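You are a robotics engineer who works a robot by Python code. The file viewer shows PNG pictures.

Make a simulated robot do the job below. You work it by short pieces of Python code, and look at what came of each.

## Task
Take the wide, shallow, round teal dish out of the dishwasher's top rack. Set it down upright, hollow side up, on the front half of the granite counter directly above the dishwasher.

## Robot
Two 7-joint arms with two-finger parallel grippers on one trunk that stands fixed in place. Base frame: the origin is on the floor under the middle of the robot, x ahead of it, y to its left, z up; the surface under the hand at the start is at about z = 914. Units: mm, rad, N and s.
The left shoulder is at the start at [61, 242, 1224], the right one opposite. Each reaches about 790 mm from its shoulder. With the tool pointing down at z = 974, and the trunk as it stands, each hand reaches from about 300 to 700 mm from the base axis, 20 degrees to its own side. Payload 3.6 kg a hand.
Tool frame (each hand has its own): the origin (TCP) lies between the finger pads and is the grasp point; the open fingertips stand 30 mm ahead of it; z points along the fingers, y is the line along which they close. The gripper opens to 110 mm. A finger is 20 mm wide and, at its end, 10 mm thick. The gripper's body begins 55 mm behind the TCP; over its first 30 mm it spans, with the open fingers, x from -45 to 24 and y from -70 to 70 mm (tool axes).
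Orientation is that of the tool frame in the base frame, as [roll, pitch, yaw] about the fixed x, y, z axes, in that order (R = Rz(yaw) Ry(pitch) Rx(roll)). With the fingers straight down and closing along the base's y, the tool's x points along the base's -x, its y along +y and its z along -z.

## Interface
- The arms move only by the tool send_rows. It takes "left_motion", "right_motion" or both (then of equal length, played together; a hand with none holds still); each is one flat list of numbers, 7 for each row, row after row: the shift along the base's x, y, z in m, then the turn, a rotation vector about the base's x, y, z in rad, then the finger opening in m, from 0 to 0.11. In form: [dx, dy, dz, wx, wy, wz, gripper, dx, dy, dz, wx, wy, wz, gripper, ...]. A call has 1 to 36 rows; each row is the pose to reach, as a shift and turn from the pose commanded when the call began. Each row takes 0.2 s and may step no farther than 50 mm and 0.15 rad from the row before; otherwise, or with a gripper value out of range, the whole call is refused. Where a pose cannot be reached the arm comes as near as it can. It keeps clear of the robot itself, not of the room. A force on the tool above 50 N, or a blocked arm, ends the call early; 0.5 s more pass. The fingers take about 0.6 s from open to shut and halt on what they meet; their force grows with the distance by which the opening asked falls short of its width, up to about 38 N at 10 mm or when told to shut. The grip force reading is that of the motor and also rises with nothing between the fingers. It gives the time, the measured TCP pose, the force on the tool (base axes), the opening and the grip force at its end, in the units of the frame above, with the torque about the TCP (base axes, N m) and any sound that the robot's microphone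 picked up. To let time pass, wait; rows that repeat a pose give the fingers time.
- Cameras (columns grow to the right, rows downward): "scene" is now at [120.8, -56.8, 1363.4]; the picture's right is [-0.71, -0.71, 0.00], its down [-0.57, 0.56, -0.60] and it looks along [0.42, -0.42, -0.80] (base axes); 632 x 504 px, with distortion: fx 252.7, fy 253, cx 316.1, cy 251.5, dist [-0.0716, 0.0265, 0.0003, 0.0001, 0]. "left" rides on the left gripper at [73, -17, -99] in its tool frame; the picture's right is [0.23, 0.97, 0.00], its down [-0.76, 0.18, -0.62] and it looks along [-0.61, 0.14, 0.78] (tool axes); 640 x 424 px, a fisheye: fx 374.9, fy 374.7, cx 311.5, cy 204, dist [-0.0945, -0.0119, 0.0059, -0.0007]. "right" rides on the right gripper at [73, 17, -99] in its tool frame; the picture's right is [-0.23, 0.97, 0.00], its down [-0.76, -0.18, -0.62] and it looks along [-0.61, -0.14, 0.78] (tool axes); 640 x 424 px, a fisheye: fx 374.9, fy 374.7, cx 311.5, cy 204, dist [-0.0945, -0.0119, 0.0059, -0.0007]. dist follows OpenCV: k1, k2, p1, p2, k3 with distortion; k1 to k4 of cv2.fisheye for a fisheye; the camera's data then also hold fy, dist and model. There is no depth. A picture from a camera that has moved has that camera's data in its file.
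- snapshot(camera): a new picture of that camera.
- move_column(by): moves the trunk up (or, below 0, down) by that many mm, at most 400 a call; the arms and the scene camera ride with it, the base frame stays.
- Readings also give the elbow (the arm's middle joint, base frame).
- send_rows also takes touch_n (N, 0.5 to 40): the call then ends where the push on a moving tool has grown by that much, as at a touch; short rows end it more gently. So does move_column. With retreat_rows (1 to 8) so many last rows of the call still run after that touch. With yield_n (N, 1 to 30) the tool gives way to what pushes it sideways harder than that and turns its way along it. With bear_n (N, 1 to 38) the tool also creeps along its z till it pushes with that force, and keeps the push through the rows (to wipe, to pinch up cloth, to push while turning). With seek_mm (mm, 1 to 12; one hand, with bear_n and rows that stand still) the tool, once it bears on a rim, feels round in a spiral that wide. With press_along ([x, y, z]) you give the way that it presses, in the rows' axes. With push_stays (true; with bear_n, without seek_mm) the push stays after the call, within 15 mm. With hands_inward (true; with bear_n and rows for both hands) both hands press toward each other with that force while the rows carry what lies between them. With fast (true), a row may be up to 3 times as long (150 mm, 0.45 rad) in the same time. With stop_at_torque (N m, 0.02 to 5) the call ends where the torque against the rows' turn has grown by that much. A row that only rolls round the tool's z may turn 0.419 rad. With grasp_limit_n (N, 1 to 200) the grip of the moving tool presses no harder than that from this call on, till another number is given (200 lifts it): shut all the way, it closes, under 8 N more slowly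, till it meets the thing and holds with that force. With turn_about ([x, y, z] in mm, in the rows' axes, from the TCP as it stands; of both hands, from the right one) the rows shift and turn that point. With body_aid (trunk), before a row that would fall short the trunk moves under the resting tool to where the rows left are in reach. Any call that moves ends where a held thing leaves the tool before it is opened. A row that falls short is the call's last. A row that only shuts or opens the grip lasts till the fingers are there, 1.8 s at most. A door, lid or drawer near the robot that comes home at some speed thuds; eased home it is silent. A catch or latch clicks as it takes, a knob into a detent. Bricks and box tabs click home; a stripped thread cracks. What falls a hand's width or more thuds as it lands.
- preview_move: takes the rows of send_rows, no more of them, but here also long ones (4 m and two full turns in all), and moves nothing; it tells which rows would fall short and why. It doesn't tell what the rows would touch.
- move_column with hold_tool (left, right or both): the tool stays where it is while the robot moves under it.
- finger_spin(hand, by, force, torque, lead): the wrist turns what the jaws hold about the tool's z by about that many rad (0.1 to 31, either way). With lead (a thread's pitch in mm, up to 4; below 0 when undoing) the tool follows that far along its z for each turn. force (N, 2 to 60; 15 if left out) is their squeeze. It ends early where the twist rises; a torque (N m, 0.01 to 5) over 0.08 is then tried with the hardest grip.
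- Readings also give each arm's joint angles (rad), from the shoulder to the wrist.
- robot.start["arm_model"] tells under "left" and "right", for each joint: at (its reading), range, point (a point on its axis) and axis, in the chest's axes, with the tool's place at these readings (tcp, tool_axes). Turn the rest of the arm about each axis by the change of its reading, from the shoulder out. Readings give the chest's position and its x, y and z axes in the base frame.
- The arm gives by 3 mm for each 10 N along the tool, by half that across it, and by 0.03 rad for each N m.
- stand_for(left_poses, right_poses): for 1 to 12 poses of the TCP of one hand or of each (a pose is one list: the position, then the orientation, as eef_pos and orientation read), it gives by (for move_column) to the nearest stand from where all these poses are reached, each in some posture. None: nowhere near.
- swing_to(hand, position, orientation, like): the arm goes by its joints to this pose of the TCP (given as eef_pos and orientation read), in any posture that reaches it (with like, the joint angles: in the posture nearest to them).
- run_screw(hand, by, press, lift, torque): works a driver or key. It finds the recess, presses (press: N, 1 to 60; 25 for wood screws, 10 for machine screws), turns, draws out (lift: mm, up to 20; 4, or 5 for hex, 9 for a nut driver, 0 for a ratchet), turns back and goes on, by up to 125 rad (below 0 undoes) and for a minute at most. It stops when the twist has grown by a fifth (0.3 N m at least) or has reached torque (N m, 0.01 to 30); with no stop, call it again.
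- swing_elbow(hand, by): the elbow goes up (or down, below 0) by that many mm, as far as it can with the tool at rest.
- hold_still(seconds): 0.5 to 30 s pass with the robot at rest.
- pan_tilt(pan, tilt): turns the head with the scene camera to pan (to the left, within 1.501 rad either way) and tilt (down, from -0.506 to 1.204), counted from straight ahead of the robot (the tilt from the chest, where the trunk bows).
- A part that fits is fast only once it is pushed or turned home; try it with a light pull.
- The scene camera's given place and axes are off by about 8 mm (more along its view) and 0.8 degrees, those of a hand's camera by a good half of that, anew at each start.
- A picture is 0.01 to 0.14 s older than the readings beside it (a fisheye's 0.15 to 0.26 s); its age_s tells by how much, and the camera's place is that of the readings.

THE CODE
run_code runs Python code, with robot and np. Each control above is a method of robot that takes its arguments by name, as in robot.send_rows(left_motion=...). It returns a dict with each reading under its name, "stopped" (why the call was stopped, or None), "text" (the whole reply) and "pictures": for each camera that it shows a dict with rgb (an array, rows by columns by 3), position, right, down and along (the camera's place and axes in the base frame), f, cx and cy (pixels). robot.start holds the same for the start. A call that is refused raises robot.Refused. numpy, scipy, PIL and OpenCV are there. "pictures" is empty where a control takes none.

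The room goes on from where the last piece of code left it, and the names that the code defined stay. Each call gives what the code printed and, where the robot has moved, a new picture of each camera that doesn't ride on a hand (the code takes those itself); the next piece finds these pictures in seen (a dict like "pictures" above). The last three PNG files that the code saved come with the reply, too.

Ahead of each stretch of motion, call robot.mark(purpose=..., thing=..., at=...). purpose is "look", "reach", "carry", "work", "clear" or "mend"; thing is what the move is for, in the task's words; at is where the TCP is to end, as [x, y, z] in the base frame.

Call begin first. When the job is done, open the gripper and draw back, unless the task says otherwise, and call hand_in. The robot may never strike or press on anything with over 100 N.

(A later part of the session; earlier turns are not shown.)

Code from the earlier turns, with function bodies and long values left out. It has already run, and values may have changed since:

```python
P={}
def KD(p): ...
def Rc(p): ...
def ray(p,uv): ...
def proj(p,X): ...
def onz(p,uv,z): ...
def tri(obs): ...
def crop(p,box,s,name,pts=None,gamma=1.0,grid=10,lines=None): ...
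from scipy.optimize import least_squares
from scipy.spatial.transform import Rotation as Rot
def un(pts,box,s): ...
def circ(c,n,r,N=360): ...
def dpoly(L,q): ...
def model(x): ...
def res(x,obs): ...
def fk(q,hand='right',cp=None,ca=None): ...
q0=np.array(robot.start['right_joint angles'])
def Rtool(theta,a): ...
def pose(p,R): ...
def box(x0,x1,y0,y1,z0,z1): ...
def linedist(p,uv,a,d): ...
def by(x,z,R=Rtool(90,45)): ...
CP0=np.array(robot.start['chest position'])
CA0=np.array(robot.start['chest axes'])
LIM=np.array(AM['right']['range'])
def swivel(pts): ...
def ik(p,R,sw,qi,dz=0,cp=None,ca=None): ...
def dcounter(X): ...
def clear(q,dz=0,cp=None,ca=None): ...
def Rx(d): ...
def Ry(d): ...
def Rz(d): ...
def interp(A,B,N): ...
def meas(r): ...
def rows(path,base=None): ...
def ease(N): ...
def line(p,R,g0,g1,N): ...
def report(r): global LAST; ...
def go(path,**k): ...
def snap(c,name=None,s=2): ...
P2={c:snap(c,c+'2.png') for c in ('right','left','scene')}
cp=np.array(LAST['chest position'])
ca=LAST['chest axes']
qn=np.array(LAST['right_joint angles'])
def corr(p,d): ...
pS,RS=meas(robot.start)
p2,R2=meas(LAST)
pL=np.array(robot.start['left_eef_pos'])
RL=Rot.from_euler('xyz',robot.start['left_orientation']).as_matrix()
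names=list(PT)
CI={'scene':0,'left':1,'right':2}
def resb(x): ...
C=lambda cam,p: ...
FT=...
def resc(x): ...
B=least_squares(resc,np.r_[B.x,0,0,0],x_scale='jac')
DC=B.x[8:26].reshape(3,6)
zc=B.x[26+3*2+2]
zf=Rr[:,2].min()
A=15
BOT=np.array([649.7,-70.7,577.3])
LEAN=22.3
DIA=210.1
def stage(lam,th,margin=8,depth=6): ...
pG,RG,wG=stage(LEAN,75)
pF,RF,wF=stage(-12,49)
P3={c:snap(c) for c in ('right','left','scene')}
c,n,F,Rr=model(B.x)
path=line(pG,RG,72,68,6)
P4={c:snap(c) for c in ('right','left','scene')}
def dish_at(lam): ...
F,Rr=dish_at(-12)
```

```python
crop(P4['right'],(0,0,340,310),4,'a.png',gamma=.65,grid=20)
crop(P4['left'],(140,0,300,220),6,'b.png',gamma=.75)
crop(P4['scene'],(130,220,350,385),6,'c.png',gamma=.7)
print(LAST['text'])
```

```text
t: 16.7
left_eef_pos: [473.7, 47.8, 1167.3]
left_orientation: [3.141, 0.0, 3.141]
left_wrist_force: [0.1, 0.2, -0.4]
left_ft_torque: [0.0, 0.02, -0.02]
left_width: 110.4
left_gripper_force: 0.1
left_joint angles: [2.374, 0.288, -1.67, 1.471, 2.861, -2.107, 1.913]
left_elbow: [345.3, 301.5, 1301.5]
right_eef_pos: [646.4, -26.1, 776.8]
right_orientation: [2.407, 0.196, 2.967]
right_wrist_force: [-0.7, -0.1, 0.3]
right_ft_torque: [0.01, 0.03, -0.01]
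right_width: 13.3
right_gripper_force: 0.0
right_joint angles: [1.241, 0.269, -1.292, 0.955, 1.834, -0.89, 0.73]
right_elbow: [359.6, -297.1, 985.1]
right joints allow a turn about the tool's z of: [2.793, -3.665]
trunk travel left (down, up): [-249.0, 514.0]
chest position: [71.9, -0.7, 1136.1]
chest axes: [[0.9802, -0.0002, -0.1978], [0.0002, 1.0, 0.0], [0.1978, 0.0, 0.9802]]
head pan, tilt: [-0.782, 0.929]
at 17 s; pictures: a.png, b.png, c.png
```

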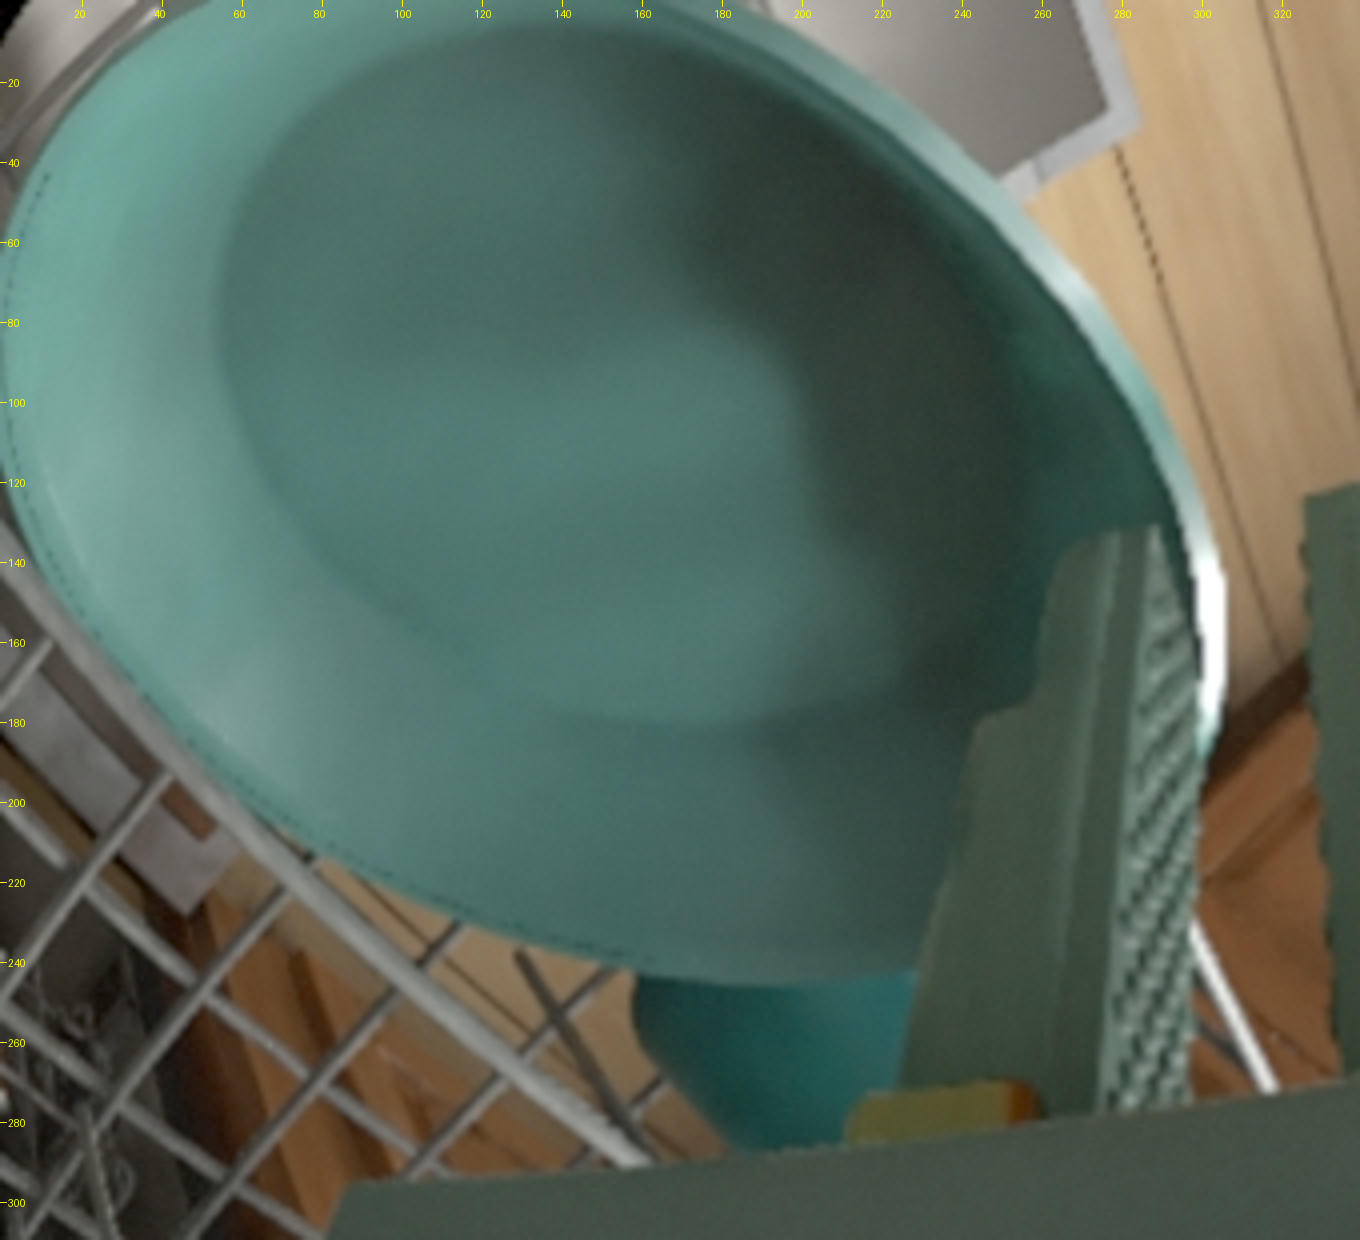

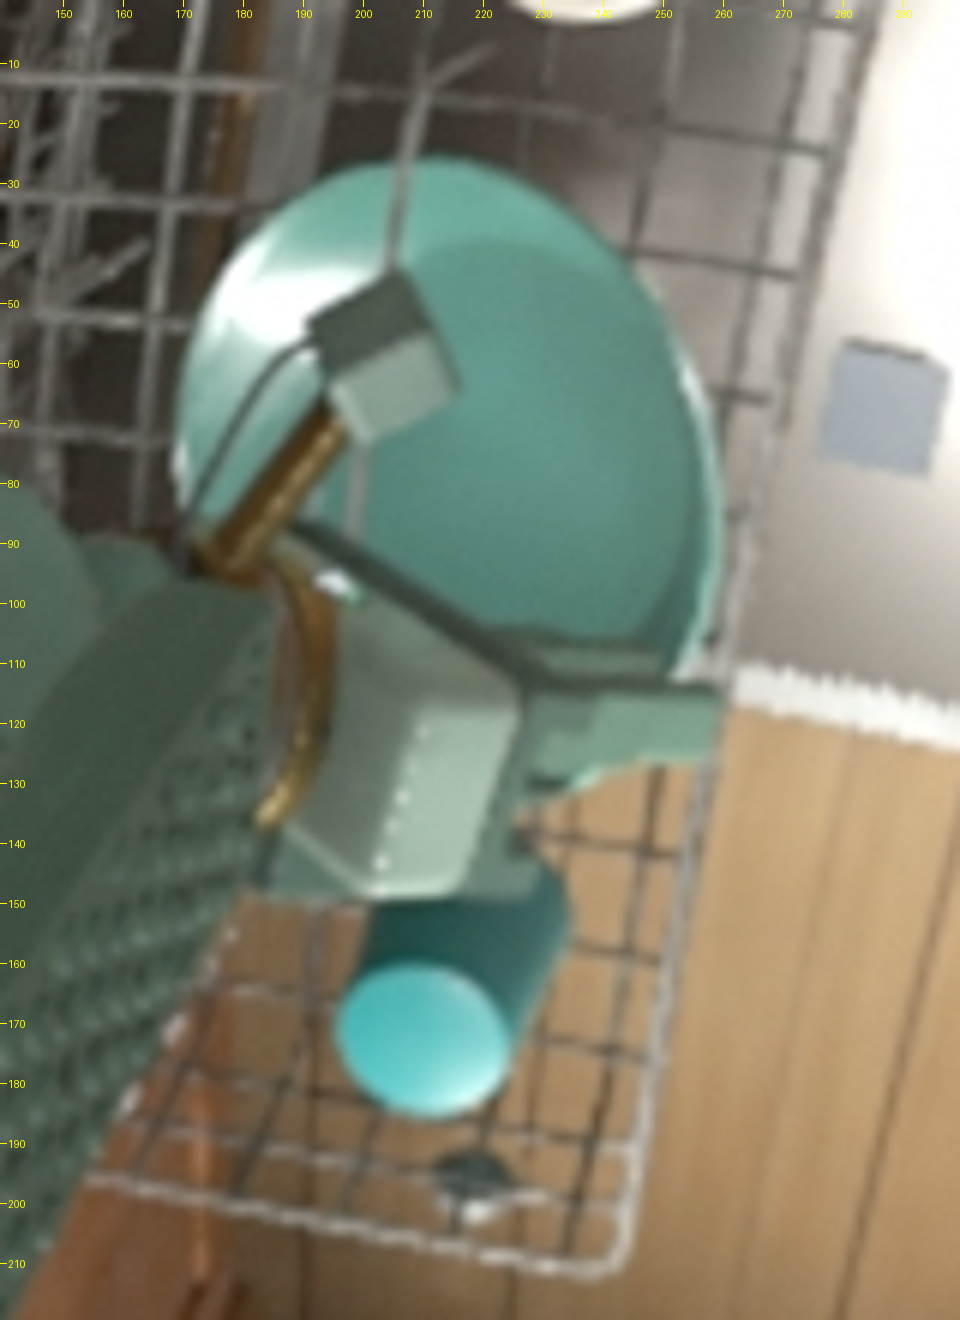

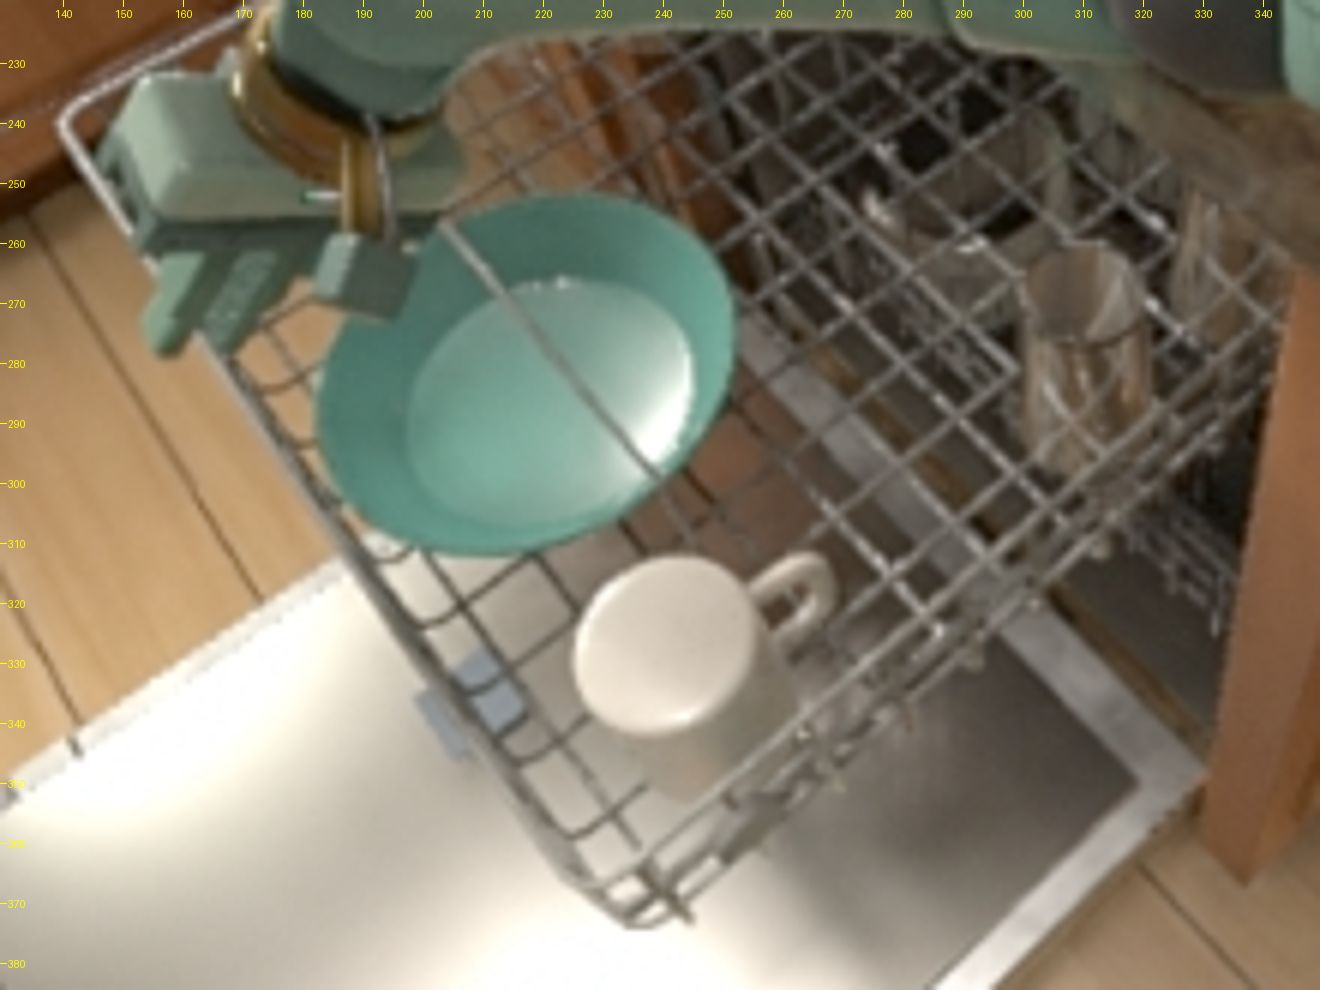

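```python
r=robot.snapshot(camera='scene');print(r['text'])
P5={c:snap(c) for c in ('right','left','scene')}
crop(P5['right'],(0,0,340,310),4,'a.png',gamma=.65,grid=20)
crop(P5['left'],(140,0,300,220),6,'b.png',gamma=.75)
crop(P5['scene'],(130,220,350,385),6,'c.png',gamma=.7)
```

```text
taken
at 17 s; pictures: a.png, b.png, c.png
```

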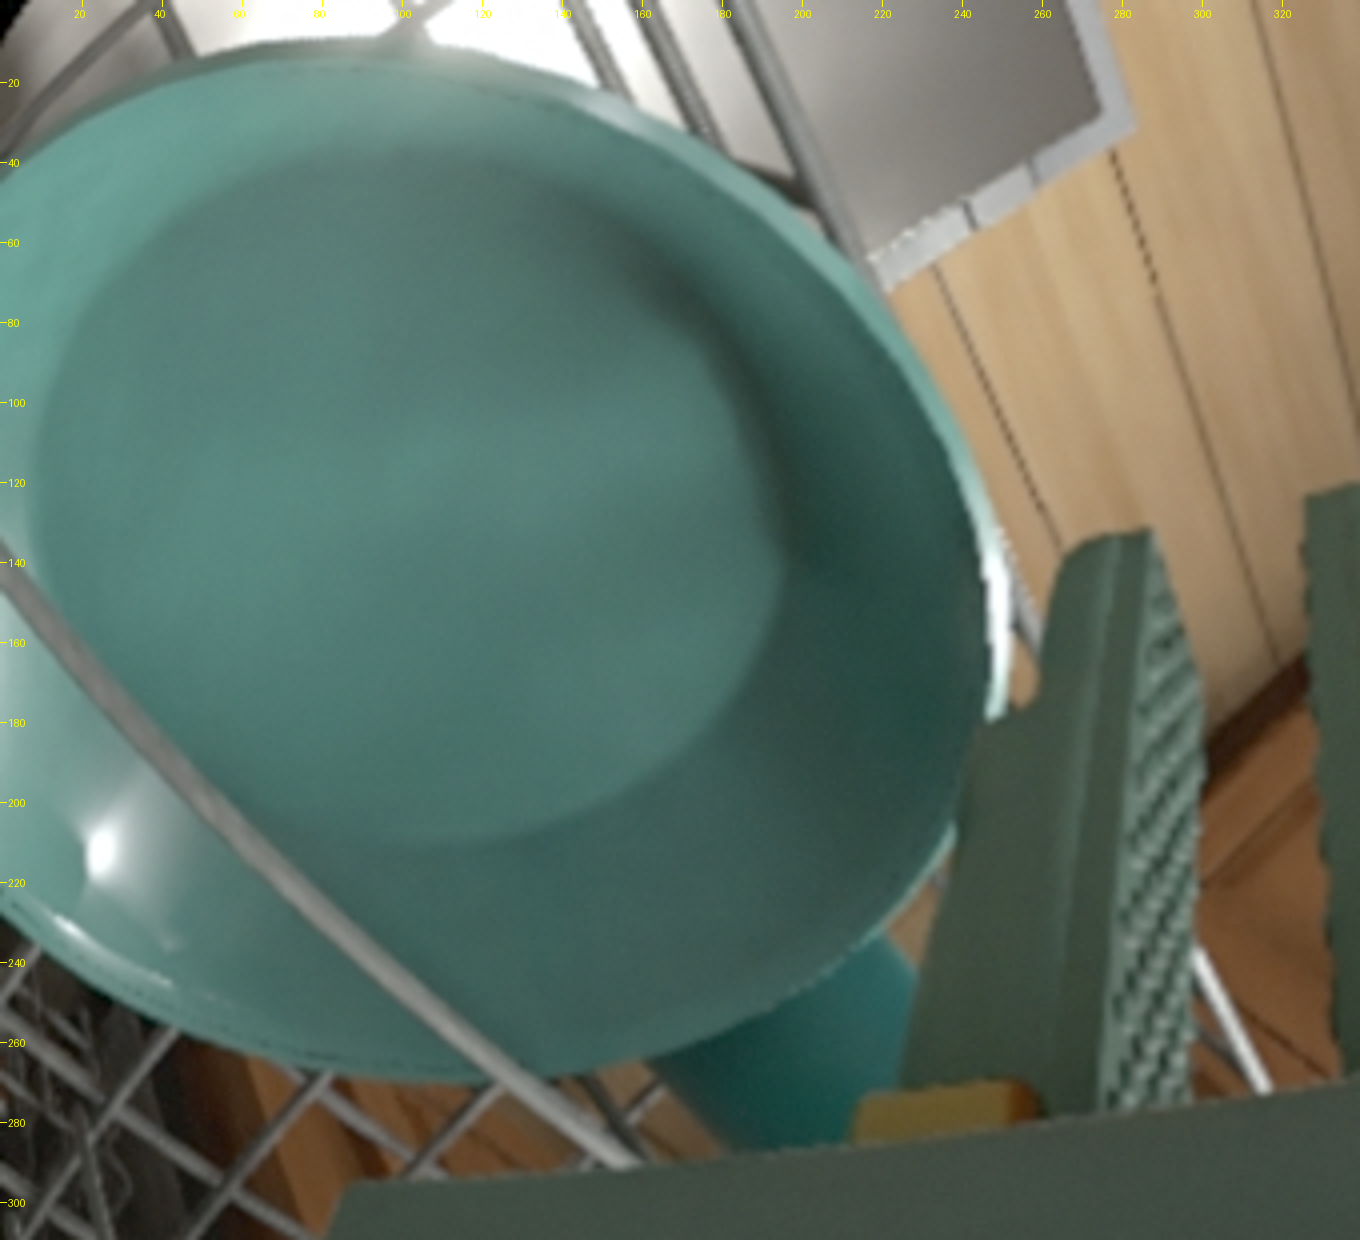

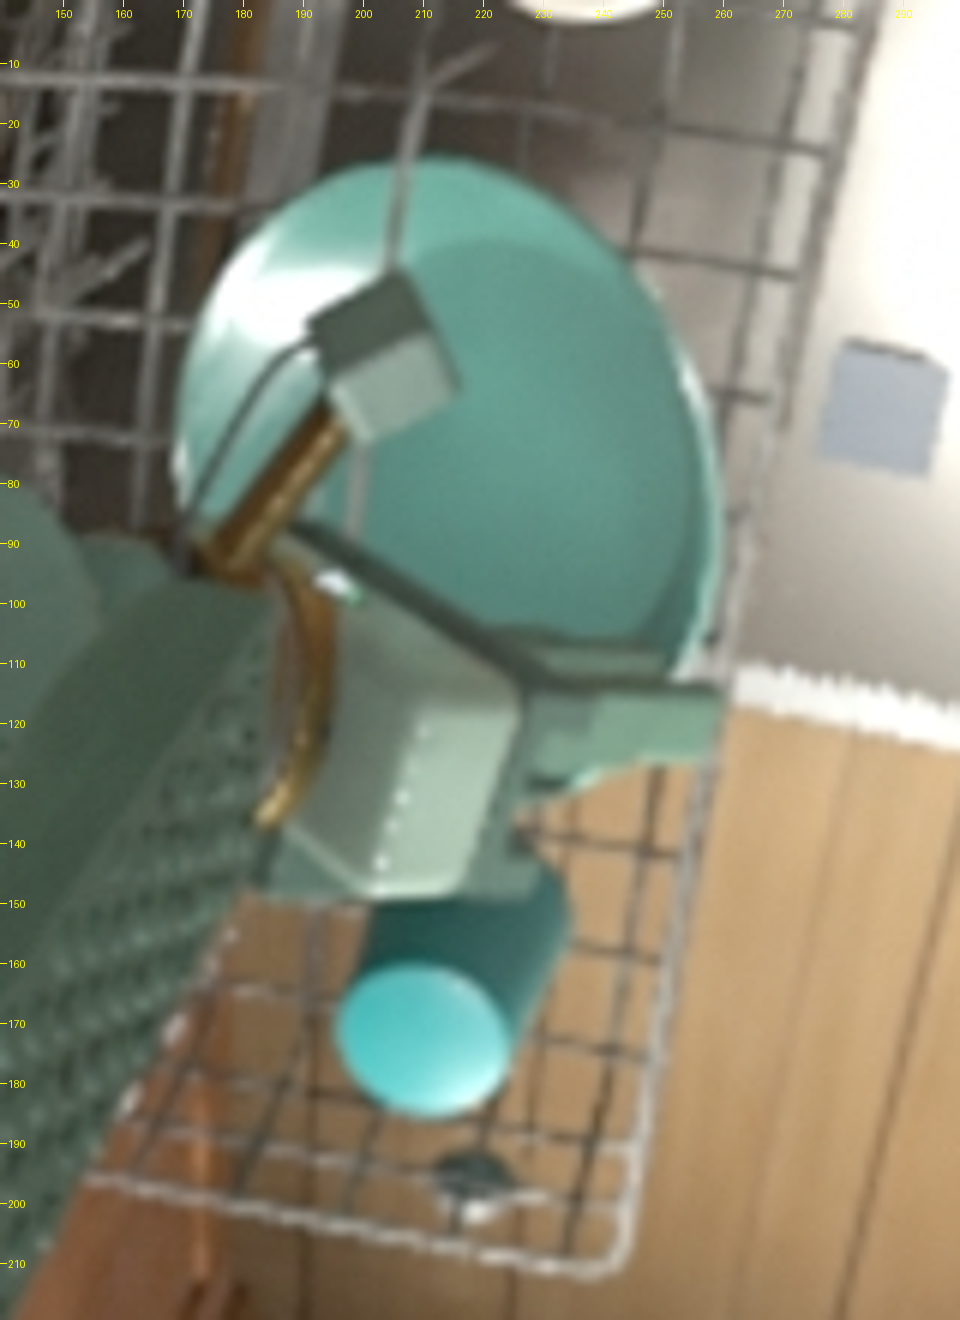

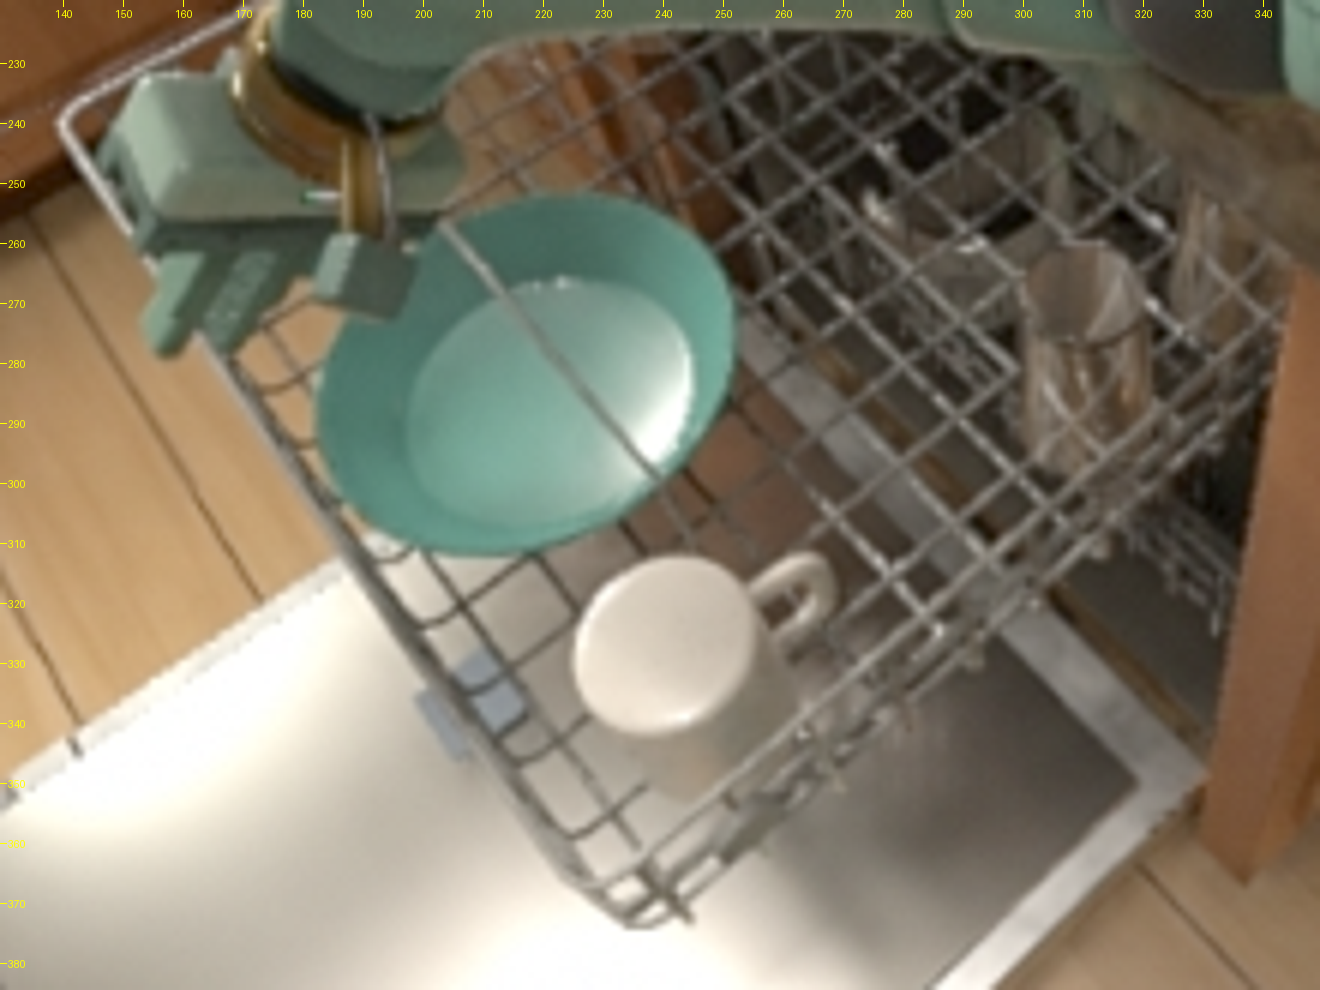

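```python
Q={k:C(k,v) for k,v in P5.items()}
O5=[(Q['right'],'r',un([(20,160),(120,92),(240,48),(360,36),(560,68),(720,150),(870,285),(960,435),(1006,580),(1005,700),(950,845),(850,960),(700,1040),(560,1076),(400,1080),(240,1052),(100,990),(10,925)],(0,0),4)),
(Q['right'],'i',un([(400,143),(250,173),(130,255),(55,375),(32,490),(300,828),(430,842),(580,812),(700,730),(770,620),(783,540)],(0,0),4)),
(Q['left'],'r',un([(435,157),(330,178),(245,240),(190,335),(172,440),(540,182),(640,268),(700,385),(722,510),(705,640)],(140,0),6)),
(Q['left'],'i',un([(430,250),(500,238),(580,260),(680,550),(650,620)],(140,0),6)),
(Q['scene'],'r',un([(570,194),(470,213),(380,322),(330,360),(316,420),(345,497),(410,543),(490,555),(590,530),(690,450),(733,360),(722,272),(660,212)],(130,220),6)[[0,1,3,4,5,6,7,8,9,10,11,12]]),
(Q['scene'],'i',un([(570,282),(470,315),(412,390),(420,470),(510,523),(680,430),(693,360),(650,295)],(130,220),6))]
def mod5(x):
    n=np.array([x[3],x[4],1.]);n/=np.linalg.norm(n);c=x[:3]
    return c,n,circ(c,n,x[5]),circ(c-n*x[6],n,x[7])
def r5(x,O,sr=.5):
    c,n,R,I=mod5(x)
    return np.concatenate([dpoly(proj(p,R if k=='r' else I),q) for p,k,q in O]+[[(x[5]-105.05)/sr]])
f5=least_squares(r5,[650,-105,640,0,-.3,105,36,72],args=(O5,),x_scale='jac');print(f5.x,np.sqrt((f5.fun**2).mean()))
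c5,n5,R5,I5=mod5(f5.x);print('n',n5,'tilt',np.degrees(np.arccos(n5[2])),'front rim',R5[R5[:,1].argmax()],'back',R5[R5[:,1].argmin()])
F5=circ(c5-n5*41.9,n5,72.2);print('lowest foot',F5[F5[:,2].argmin()])
def xline(obs,y0,z0):
    f=lambda v:np.concatenate([dpoly(proj(p,np.c_[np.linspace(380,950,100),np.full(100,v[0]),np.full(100,v[1])]),np.array(q,float)) for p,q in obs])
    r=least_squares(f,[y0,z0]);return r.x.round(1),r.fun.round(1)
print('rail',xline([(Q['right'],un([(5,565),(200,795),(400,988),(620,1160)],(0,0),4)),(Q['left'],un([(418,110),(392,255),(360,460),(353,530)],(140,0),6)),(Q['scene'],un([(445,225),(560,365),(680,510)],(130,220),6))],-118,660))
print('front',xline([(Q['right'],un([(737,10),(800,150),(850,255),(1030,630),(1205,960),(1262,1080)],(0,0),4)),(Q['left'],un([(868,20),(790,340),(690,870),(640,1150)],(140,0),6)),(Q['scene'],un([(100,190),(240,395),(340,540),(560,865)],(130,220),6))],-3,679))
for y in (-5,-8,-12):
  for uv in un([(650,20),(700,130),(583,15),(615,85)],(0,0),4):
    d=ray(Q['right'],uv);o=Q['right']['position'];print((o+d*(y-o[1])/d[1]).round(),end=' ')
  print()
print('mug',onz(Q['scene'],un([(666,645)],(130,220),6),666),'cup',onz(Q['left'],un([(422,1038)],(140,0),6),663),'glass',onz(Q['scene'],un([(1083,293)],(130,220),6),696))
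print('rail ends',onz(Q['left'],un([(425,92)],(140,0),6),665),onz(Q['scene'],un([(440,220)],(130,220),6),665))
```

```text
[ 654.811 -100.659  642.606   -0.      -0.587  109.308   37.674   76.912] 4.955037564613626
n [-0.    -0.506  0.862] tilt 30.411819237169468 front rim [655.152  -6.391 697.939] back [ 654.471 -194.927  587.274]
lowest foot [ 654.588 -141.714  569.923]
rail (array([-122.2,  645.4]), array([0.7, 0. , 0.8, 0.1, 0.4, 0.1, 0.3, 0.1, 0.4, 0.1, 0.4]))
front (array([ -0. , 673.1]), array([0.6, 0.6, 0.3, 0. , 2.3, 1.3, 0.7, 0.1, 0.9, 0.3, 0.7, 1.3, 1.5, 0.8]))
[596.  -5. 654.] [616.  -5. 653.] [596.  -5. 624.] [610.  -5. 623.] 
[593.  -8. 663.] [613.  -8. 662.] [593.  -8. 635.] [607.  -8. 634.] 
[590. -12. 676.] [608. -12. 675.] [590. -12. 650.] [603. -12. 649.] 
mug [457.013 -80.101 666.   ] cup [838.248 -78.751 663.   ] glass [ 448.335 -308.779  696.   ]
rail ends [ 520.948 -115.707  665.   ] [ 719.082 -121.173  665.   ]
at 17 s; pictures: none, as the robot has not moved
```

```python
for i,k in enumerate(('right','left','scene')):
    f=least_squares(r5,[650,-105,640,0,-.3,105,36,72],args=(O5[2*i:2*i+2],.01),x_scale='jac');print(k,P5[k]['age_s'],f.x,np.sqrt((f.fun**2).mean()))
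robot.mark(purpose='mend',thing='teal dish',at=[646,-26,777])
r=robot.hold_still(seconds=0.5);report(r)
P5={c:snap(c) for c in ('right','left','scene')}
crop(P5['right'],(0,0,340,310),4,'a.png',gamma=.65,grid=20)
crop(P5['left'],(140,0,300,220),6,'b.png',gamma=.75)
crop(P5['scene'],(130,220,350,385),6,'c.png',gamma=.7)
```

```text
right 0.21 [651.702 -98.005 649.633  -0.007  -0.608 105.05   37.295  73.794] 0.6070451523855597
left 0.187 [ 648.479 -101.342  652.489   -0.027   -0.43   105.05    37.333   73.81 ] 0.2996490985607645
scene 0.032 [ 653.941 -115.562  615.233    0.006    0.005  105.05    36.207   74.045] 0.3017934535270502
t: 17.4
left_eef_pos: [473.7, 47.9, 1167.2]
right_eef_pos: [646.4, -26.0, 776.9]
right_orientation: [2.407, 0.198, 2.966]
right_wrist_force: [0.0, 0.8, -0.4]
right_mean force: [-0.39, 0.02, 0.04]
right_ft_torque: [0.0, 0.02, 0.02]
right_width: 13.3
right_gripper_force: 0.0
right_joint angles: [1.241, 0.271, -1.292, 0.956, 1.834, -0.888, 0.731]
right_elbow: [359.6, -297.1, 985.1]
trunk travel left (down, up): [-249.0, 514.0]
chest position: [71.9, -0.7, 1136.1]
chest axes: [[0.9802, 0.0, -0.1978], [0.0, 1.0, 0.0], [0.1978, 0.0, 0.9802]]
head pan, tilt: [-0.782, 0.929]
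swivel -20 axis clearance (44, 140)
at 17 s; pictures: scene, a.png, b.png, c.png
```

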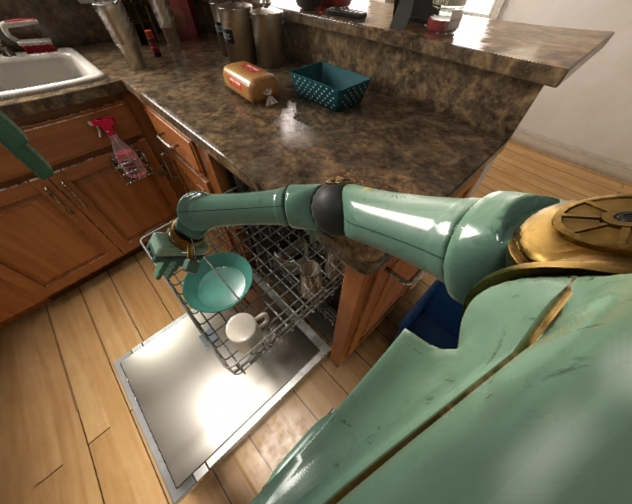

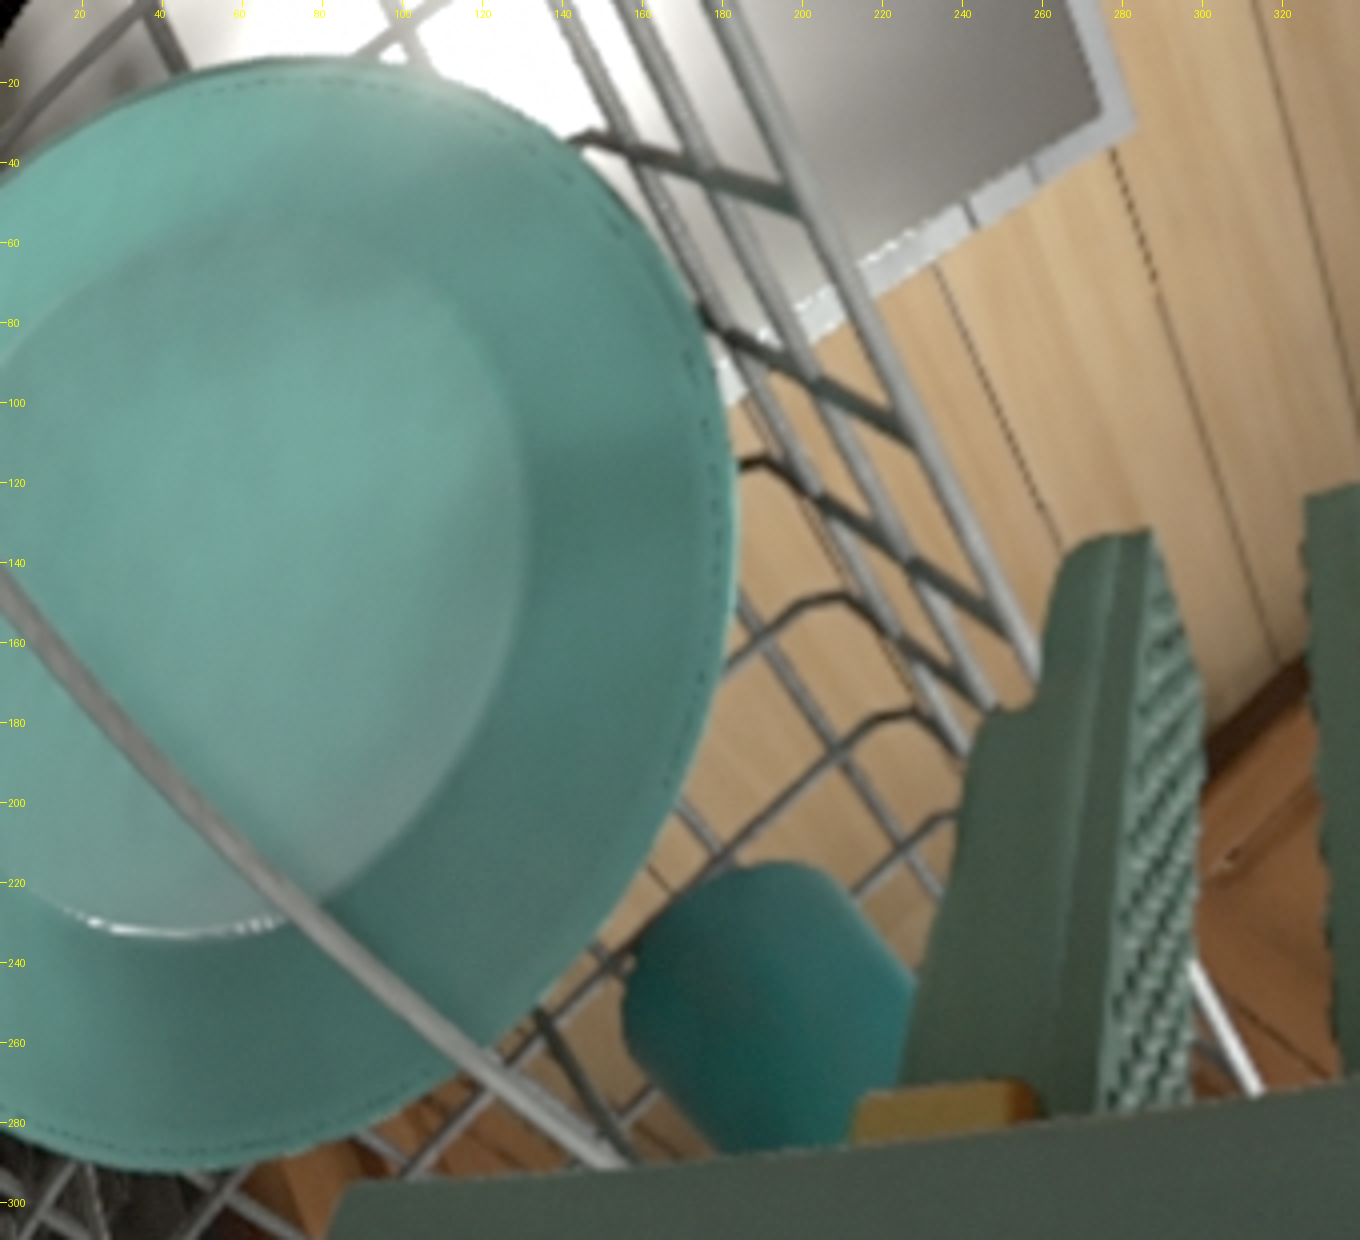

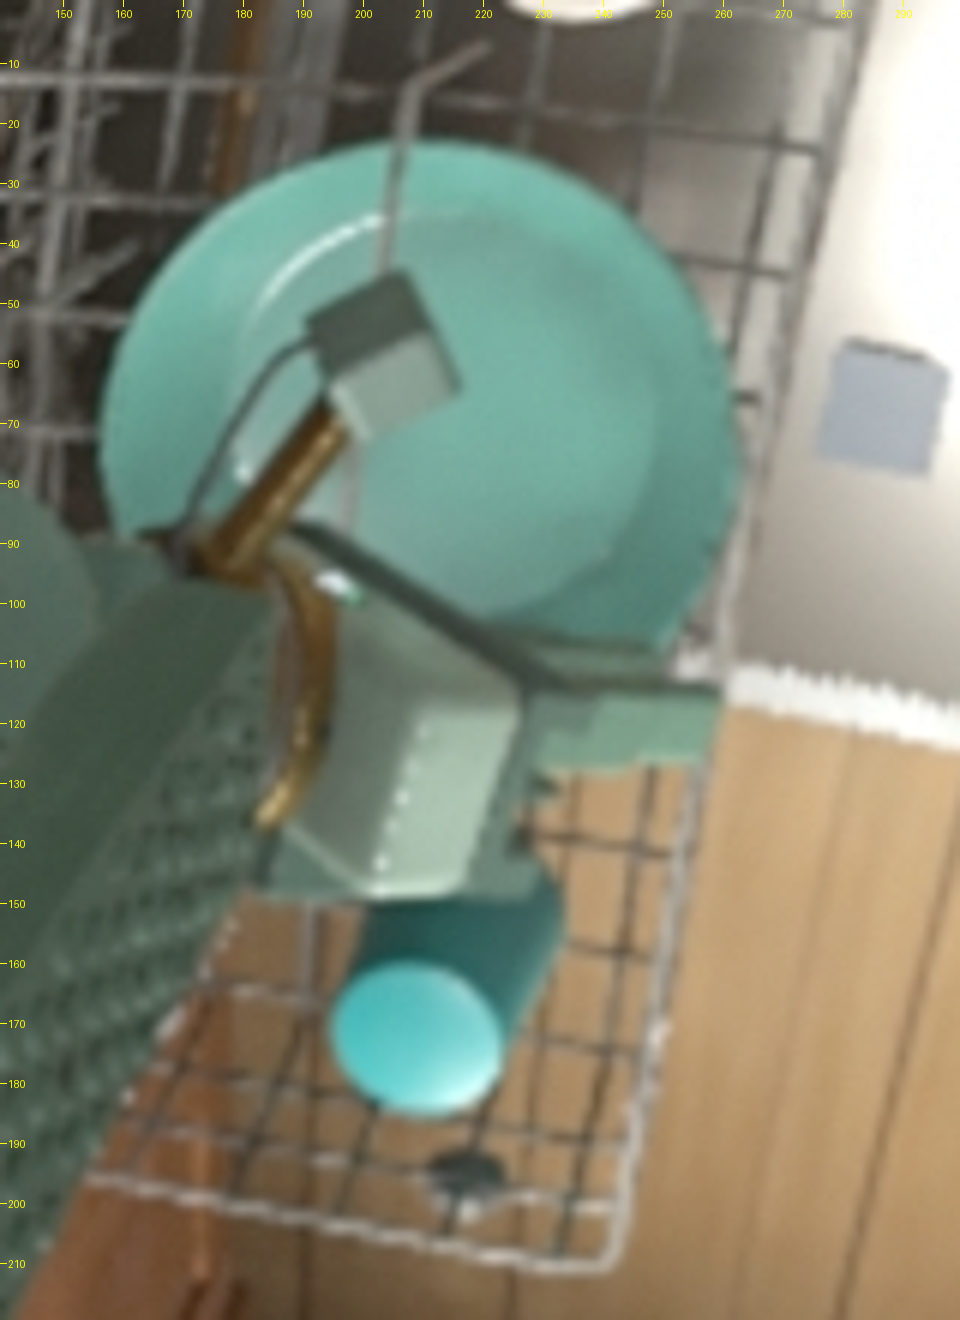

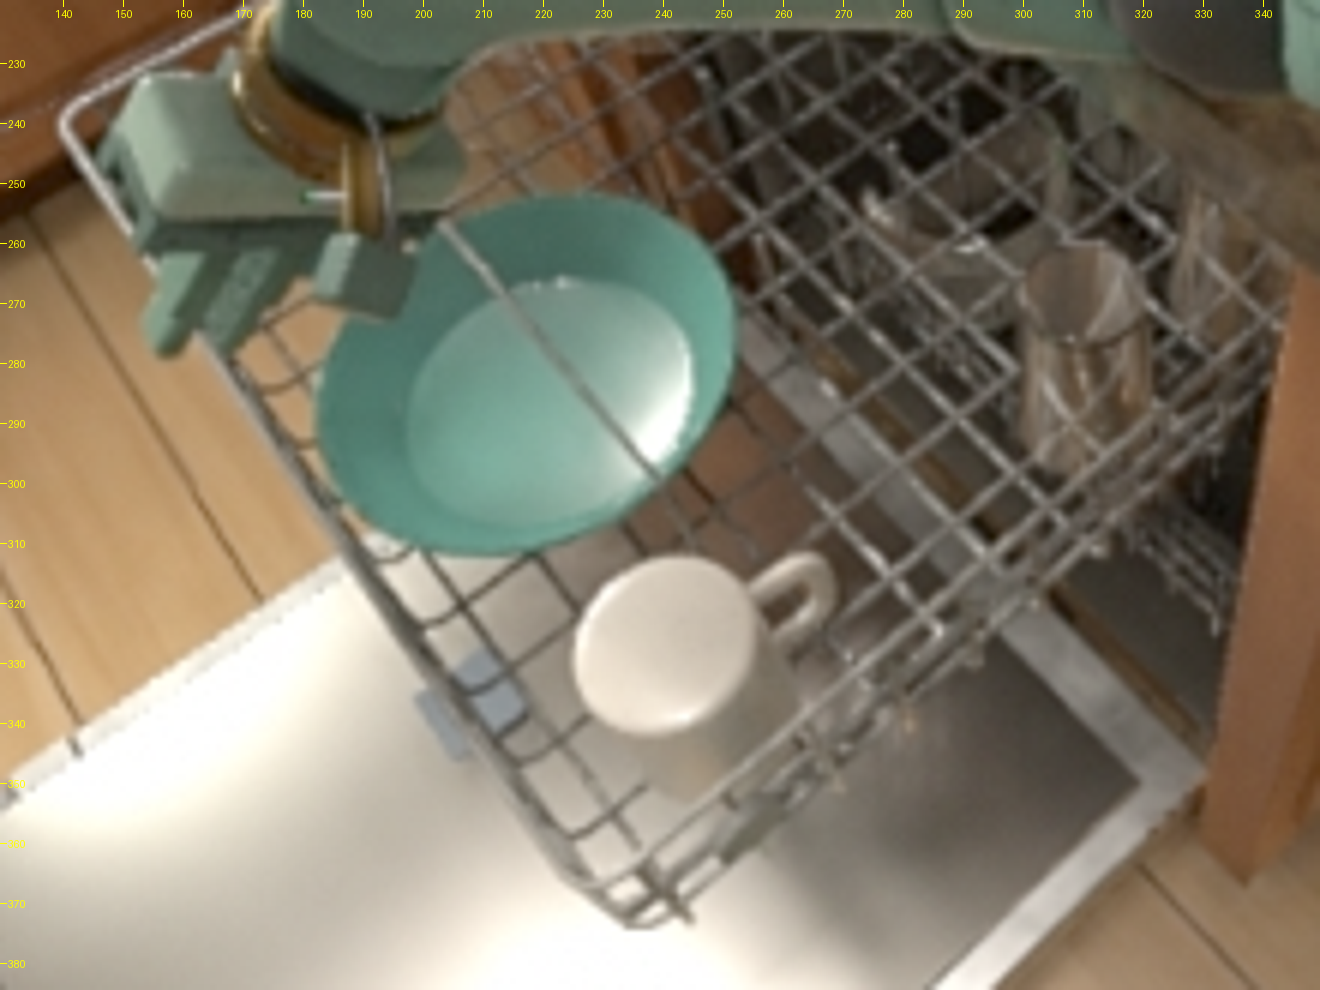

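```python
Q={k:C(k,v) for k,v in P5.items()}
O5=[(Q['right'],'r',un([(20,165),(120,97),(220,65),(330,56),(450,80),(560,140),(650,235),(712,360),(738,500),(728,660),(680,795),(600,935),(480,1058),(340,1138),(180,1171),(30,1148)],(0,0),4)),
(Q['right'],'i',un([(10,358),(100,272),(520,460),(523,600),(490,715),(420,815),(330,897),(170,940),(40,903)],(0,0),4)),
(Q['left'],'r',un([(430,140),(300,160),(195,230),(125,330),(99,450),(115,530),(550,165),(655,235),(722,345),(740,460),(720,565),(675,640)],(140,0),6)),
(Q['left'],'i',un([(660,420),(630,540),(560,598),(450,210)],(140,0),6)),
(Q['scene'],)+O5[4][1:],(Q['scene'],)+O5[5][1:]]
f5=least_squares(r5,[650,-115,620,0,0,105,36,72],args=(O5,),x_scale='jac');print(f5.x,np.sqrt((f5.fun**2).mean()))
print('rail',xline([(Q['right'],un([(5,593),(190,795),(390,988),(605,1160)],(0,0),4)),(Q['left'],un([(408,110),(385,255),(352,460),(347,520)],(140,0),6)),(Q['scene'],un([(445,225),(560,365),(680,510)],(130,220),6))],-118,660))
print('front',xline([(Q['right'],un([(727,10),(815,205),(925,440),(1025,650),(1200,975),(1252,1085)],(0,0),4)),(Q['left'],un([(858,20),(785,340),(685,870),(632,1150)],(140,0),6)),(Q['scene'],un([(100,190),(240,395),(340,540),(560,865)],(130,220),6))],-3,679))
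def ony(p,uv,y):
    d=ray(p,uv);o=p['position'];return (o+d*(y-o[1])/d[1]).round(1)
def onx(p,uv,x):
    d=ray(p,uv);o=p['position'];return (o+d*(x-o[0])/d[0]).round(1)
print('posts',ony(Q['left'],un([(412,88)],(140,0),6)[0],-124),ony(Q['left'],un([(487,42)],(140,0),6)[0],-124),ony(Q['right'],un([(537,1012)],(0,0),4)[0],-124))
top=ony(Q['right'],un([(1012,628)],(0,0),4)[0],-2);print('upright wire',top,[onx(Q['right'],u,top[0]) for u in un([(915,567),(815,497),(762,460),(740,468)],(0,0),4)])
print('mug',onz(Q['scene'],un([(666,645),(575,650),(757,630),(680,556),(650,735),(836,585)],(130,220),6),666))
```

```text
[ 651.759 -114.351  616.12     0.      -0.     105.54    35.83    73.824] 0.6840777200700302
rail (array([-122.,  653.]), array([0.5, 1.1, 0. , 0.1, 0.4, 0.1, 0.8, 0.4, 0.2, 0.2, 0.6]))
front (array([ -1.4, 672.2]), array([0.3, 0. , 0.3, 0.9, 1.3, 0.1, 0. , 0.2, 0.8, 0.3, 0.2, 0.6, 0.8, 0. ]))
posts [ 523.5 -124.   647.3] [ 522.2 -124.   556.2] [ 792.9 -124.   578.1]
upright wire [716.4  -2.  671. ] [array([716.4,  -3.1, 642.2]), array([716.4,  -3.1, 604.2]), array([716.4,  -3.2, 580.2]), array([716.4,  -7.5, 577. ])]
mug [[ 457.05   -80.046  666.   ]
 [ 481.32   -51.369  666.   ]
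 [ 436.24  -111.171  666.   ]
 [ 485.583 -106.784  666.   ]
 [ 430.623  -54.182  666.   ]
 [ 429.092 -146.993  666.   ]]
at 17 s; pictures: none, as the robot has not moved
```

```python
print('tine',tri([(C('right',P2['right']),(181,90)),(C('right',P3['right']),(181.5,144.5))]))
def jac(q,cp,ca):
    t,T,pts,axs=fk(q,cp=cp,ca=ca)
    return t,T,np.r_[np.cross(axs,(t-pts)/1000).T,axs.T]
def sim(q,path,cp,ca,k=0,qr=None,W=np.ones(7),its=3):
    q=np.array(q,float);out=[]
    for p,R in path:
        for it in range(its):
            t,T,J=jac(q,cp,ca);e=np.r_[(p-t)/1000,Rot.from_matrix(R@T.T).as_rotvec()]
            Jp=(J/W).T@np.linalg.inv((J/W)@J.T+1e-6*np.eye(6));dq=Jp@e
            if k and it==0: dq+=(np.eye(7)-Jp@J)@(k*(qr-q))
            q=q+dq
        out.append(q.copy())
    return out
qa=np.array([1.321,0.682,-1.288,1.679,1.436,-1.335,1.44]);qb=np.array([1.564,0.766,-1.515,1.82,1.44,-1.23,1.559]);qc=np.array([1.484,0.529,-1.517,1.319,1.684,-1.232,1.18]);qd=np.array([1.241,0.269,-1.292,0.955,1.834,-0.89,0.73])
cp=np.array(LAST['chest position']);ca=LAST['chest axes']
PR=lambda q,cp,ca:fk(q,cp=cp,ca=ca)[:2]
M=[(q0,interp(PR(q0,CP0,CA0),PR(qa,CP0,CA0),28),CP0,CA0,qa),(qb,interp(PR(qb,cp,ca),PR(qc,cp,ca),20),cp,ca,qc),(qc,interp(PR(qc,cp,ca),(pG,RG),20)+interp((pG,RG),PR(qd,cp,ca),40),cp,ca,qd)]
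for nm,k,qr in (('minnorm',0,None),('mid',.005,LIM.mean(1)),('mid',.02,LIM.mean(1)),('mid',.2,LIM.mean(1)),('q0',.02,q0),('q0',.2,q0)):
    print(nm,k,[(round(swivel(fk(sim(a,p,c1,c2,k,qr)[-1],cp=c1,ca=c2)[2])),round(swivel(fk(b,cp=c1,ca=c2)[2]))) for a,p,c1,c2,b in M])
# link radii from the scene picture
t,T2,pts,axs=fk(qd,cp=cp,ca=ca);Sx=Q['scene']
L=[]
def sph(p,c,r):
    v=c-p['position'];D=np.linalg.norm(v);v=v/D
    return proj(p,circ(c-v*r*r/D,v,r*np.sqrt(1-r*r/D/D),40))
L+=[(sph(Sx,pts[3],40),'red'),(sph(Sx,pts[5],40),'red')]
L+=[(sph(Sx,pts[5]-axs[4]*s_,35),'yellow') for s_ in (80,160,240)]+[(sph(Sx,pts[1]+axs[2]*s_,40),'cyan') for s_ in (80,140,200,260)]
crop(Sx,(130,130,632,380),3,'a.png',lines=L,gamma=.8,grid=20)
```

```text
tine (array([ 719.774, -223.363,  650.675]), [array([ 0. , -0.2]), array([-0.1,  0.2])])
minnorm 0 [(-16, -13), (-4, -4), (-19, -20)]
mid 0.005 [(-16, -13), (-7, -4), (-32, -20)]
mid 0.02 [(-17, -13), (-16, -4), (-56, -20)]
mid 0.2 [(-27, -13), (-42, -4), (-84, -20)]
q0 0.02 [(-15, -13), (-6, -4), (-17, -20)]
q0 0.2 [(-11, -13), (-8, -4), (-14, -20)]
at 17 s; pictures: a.png
```

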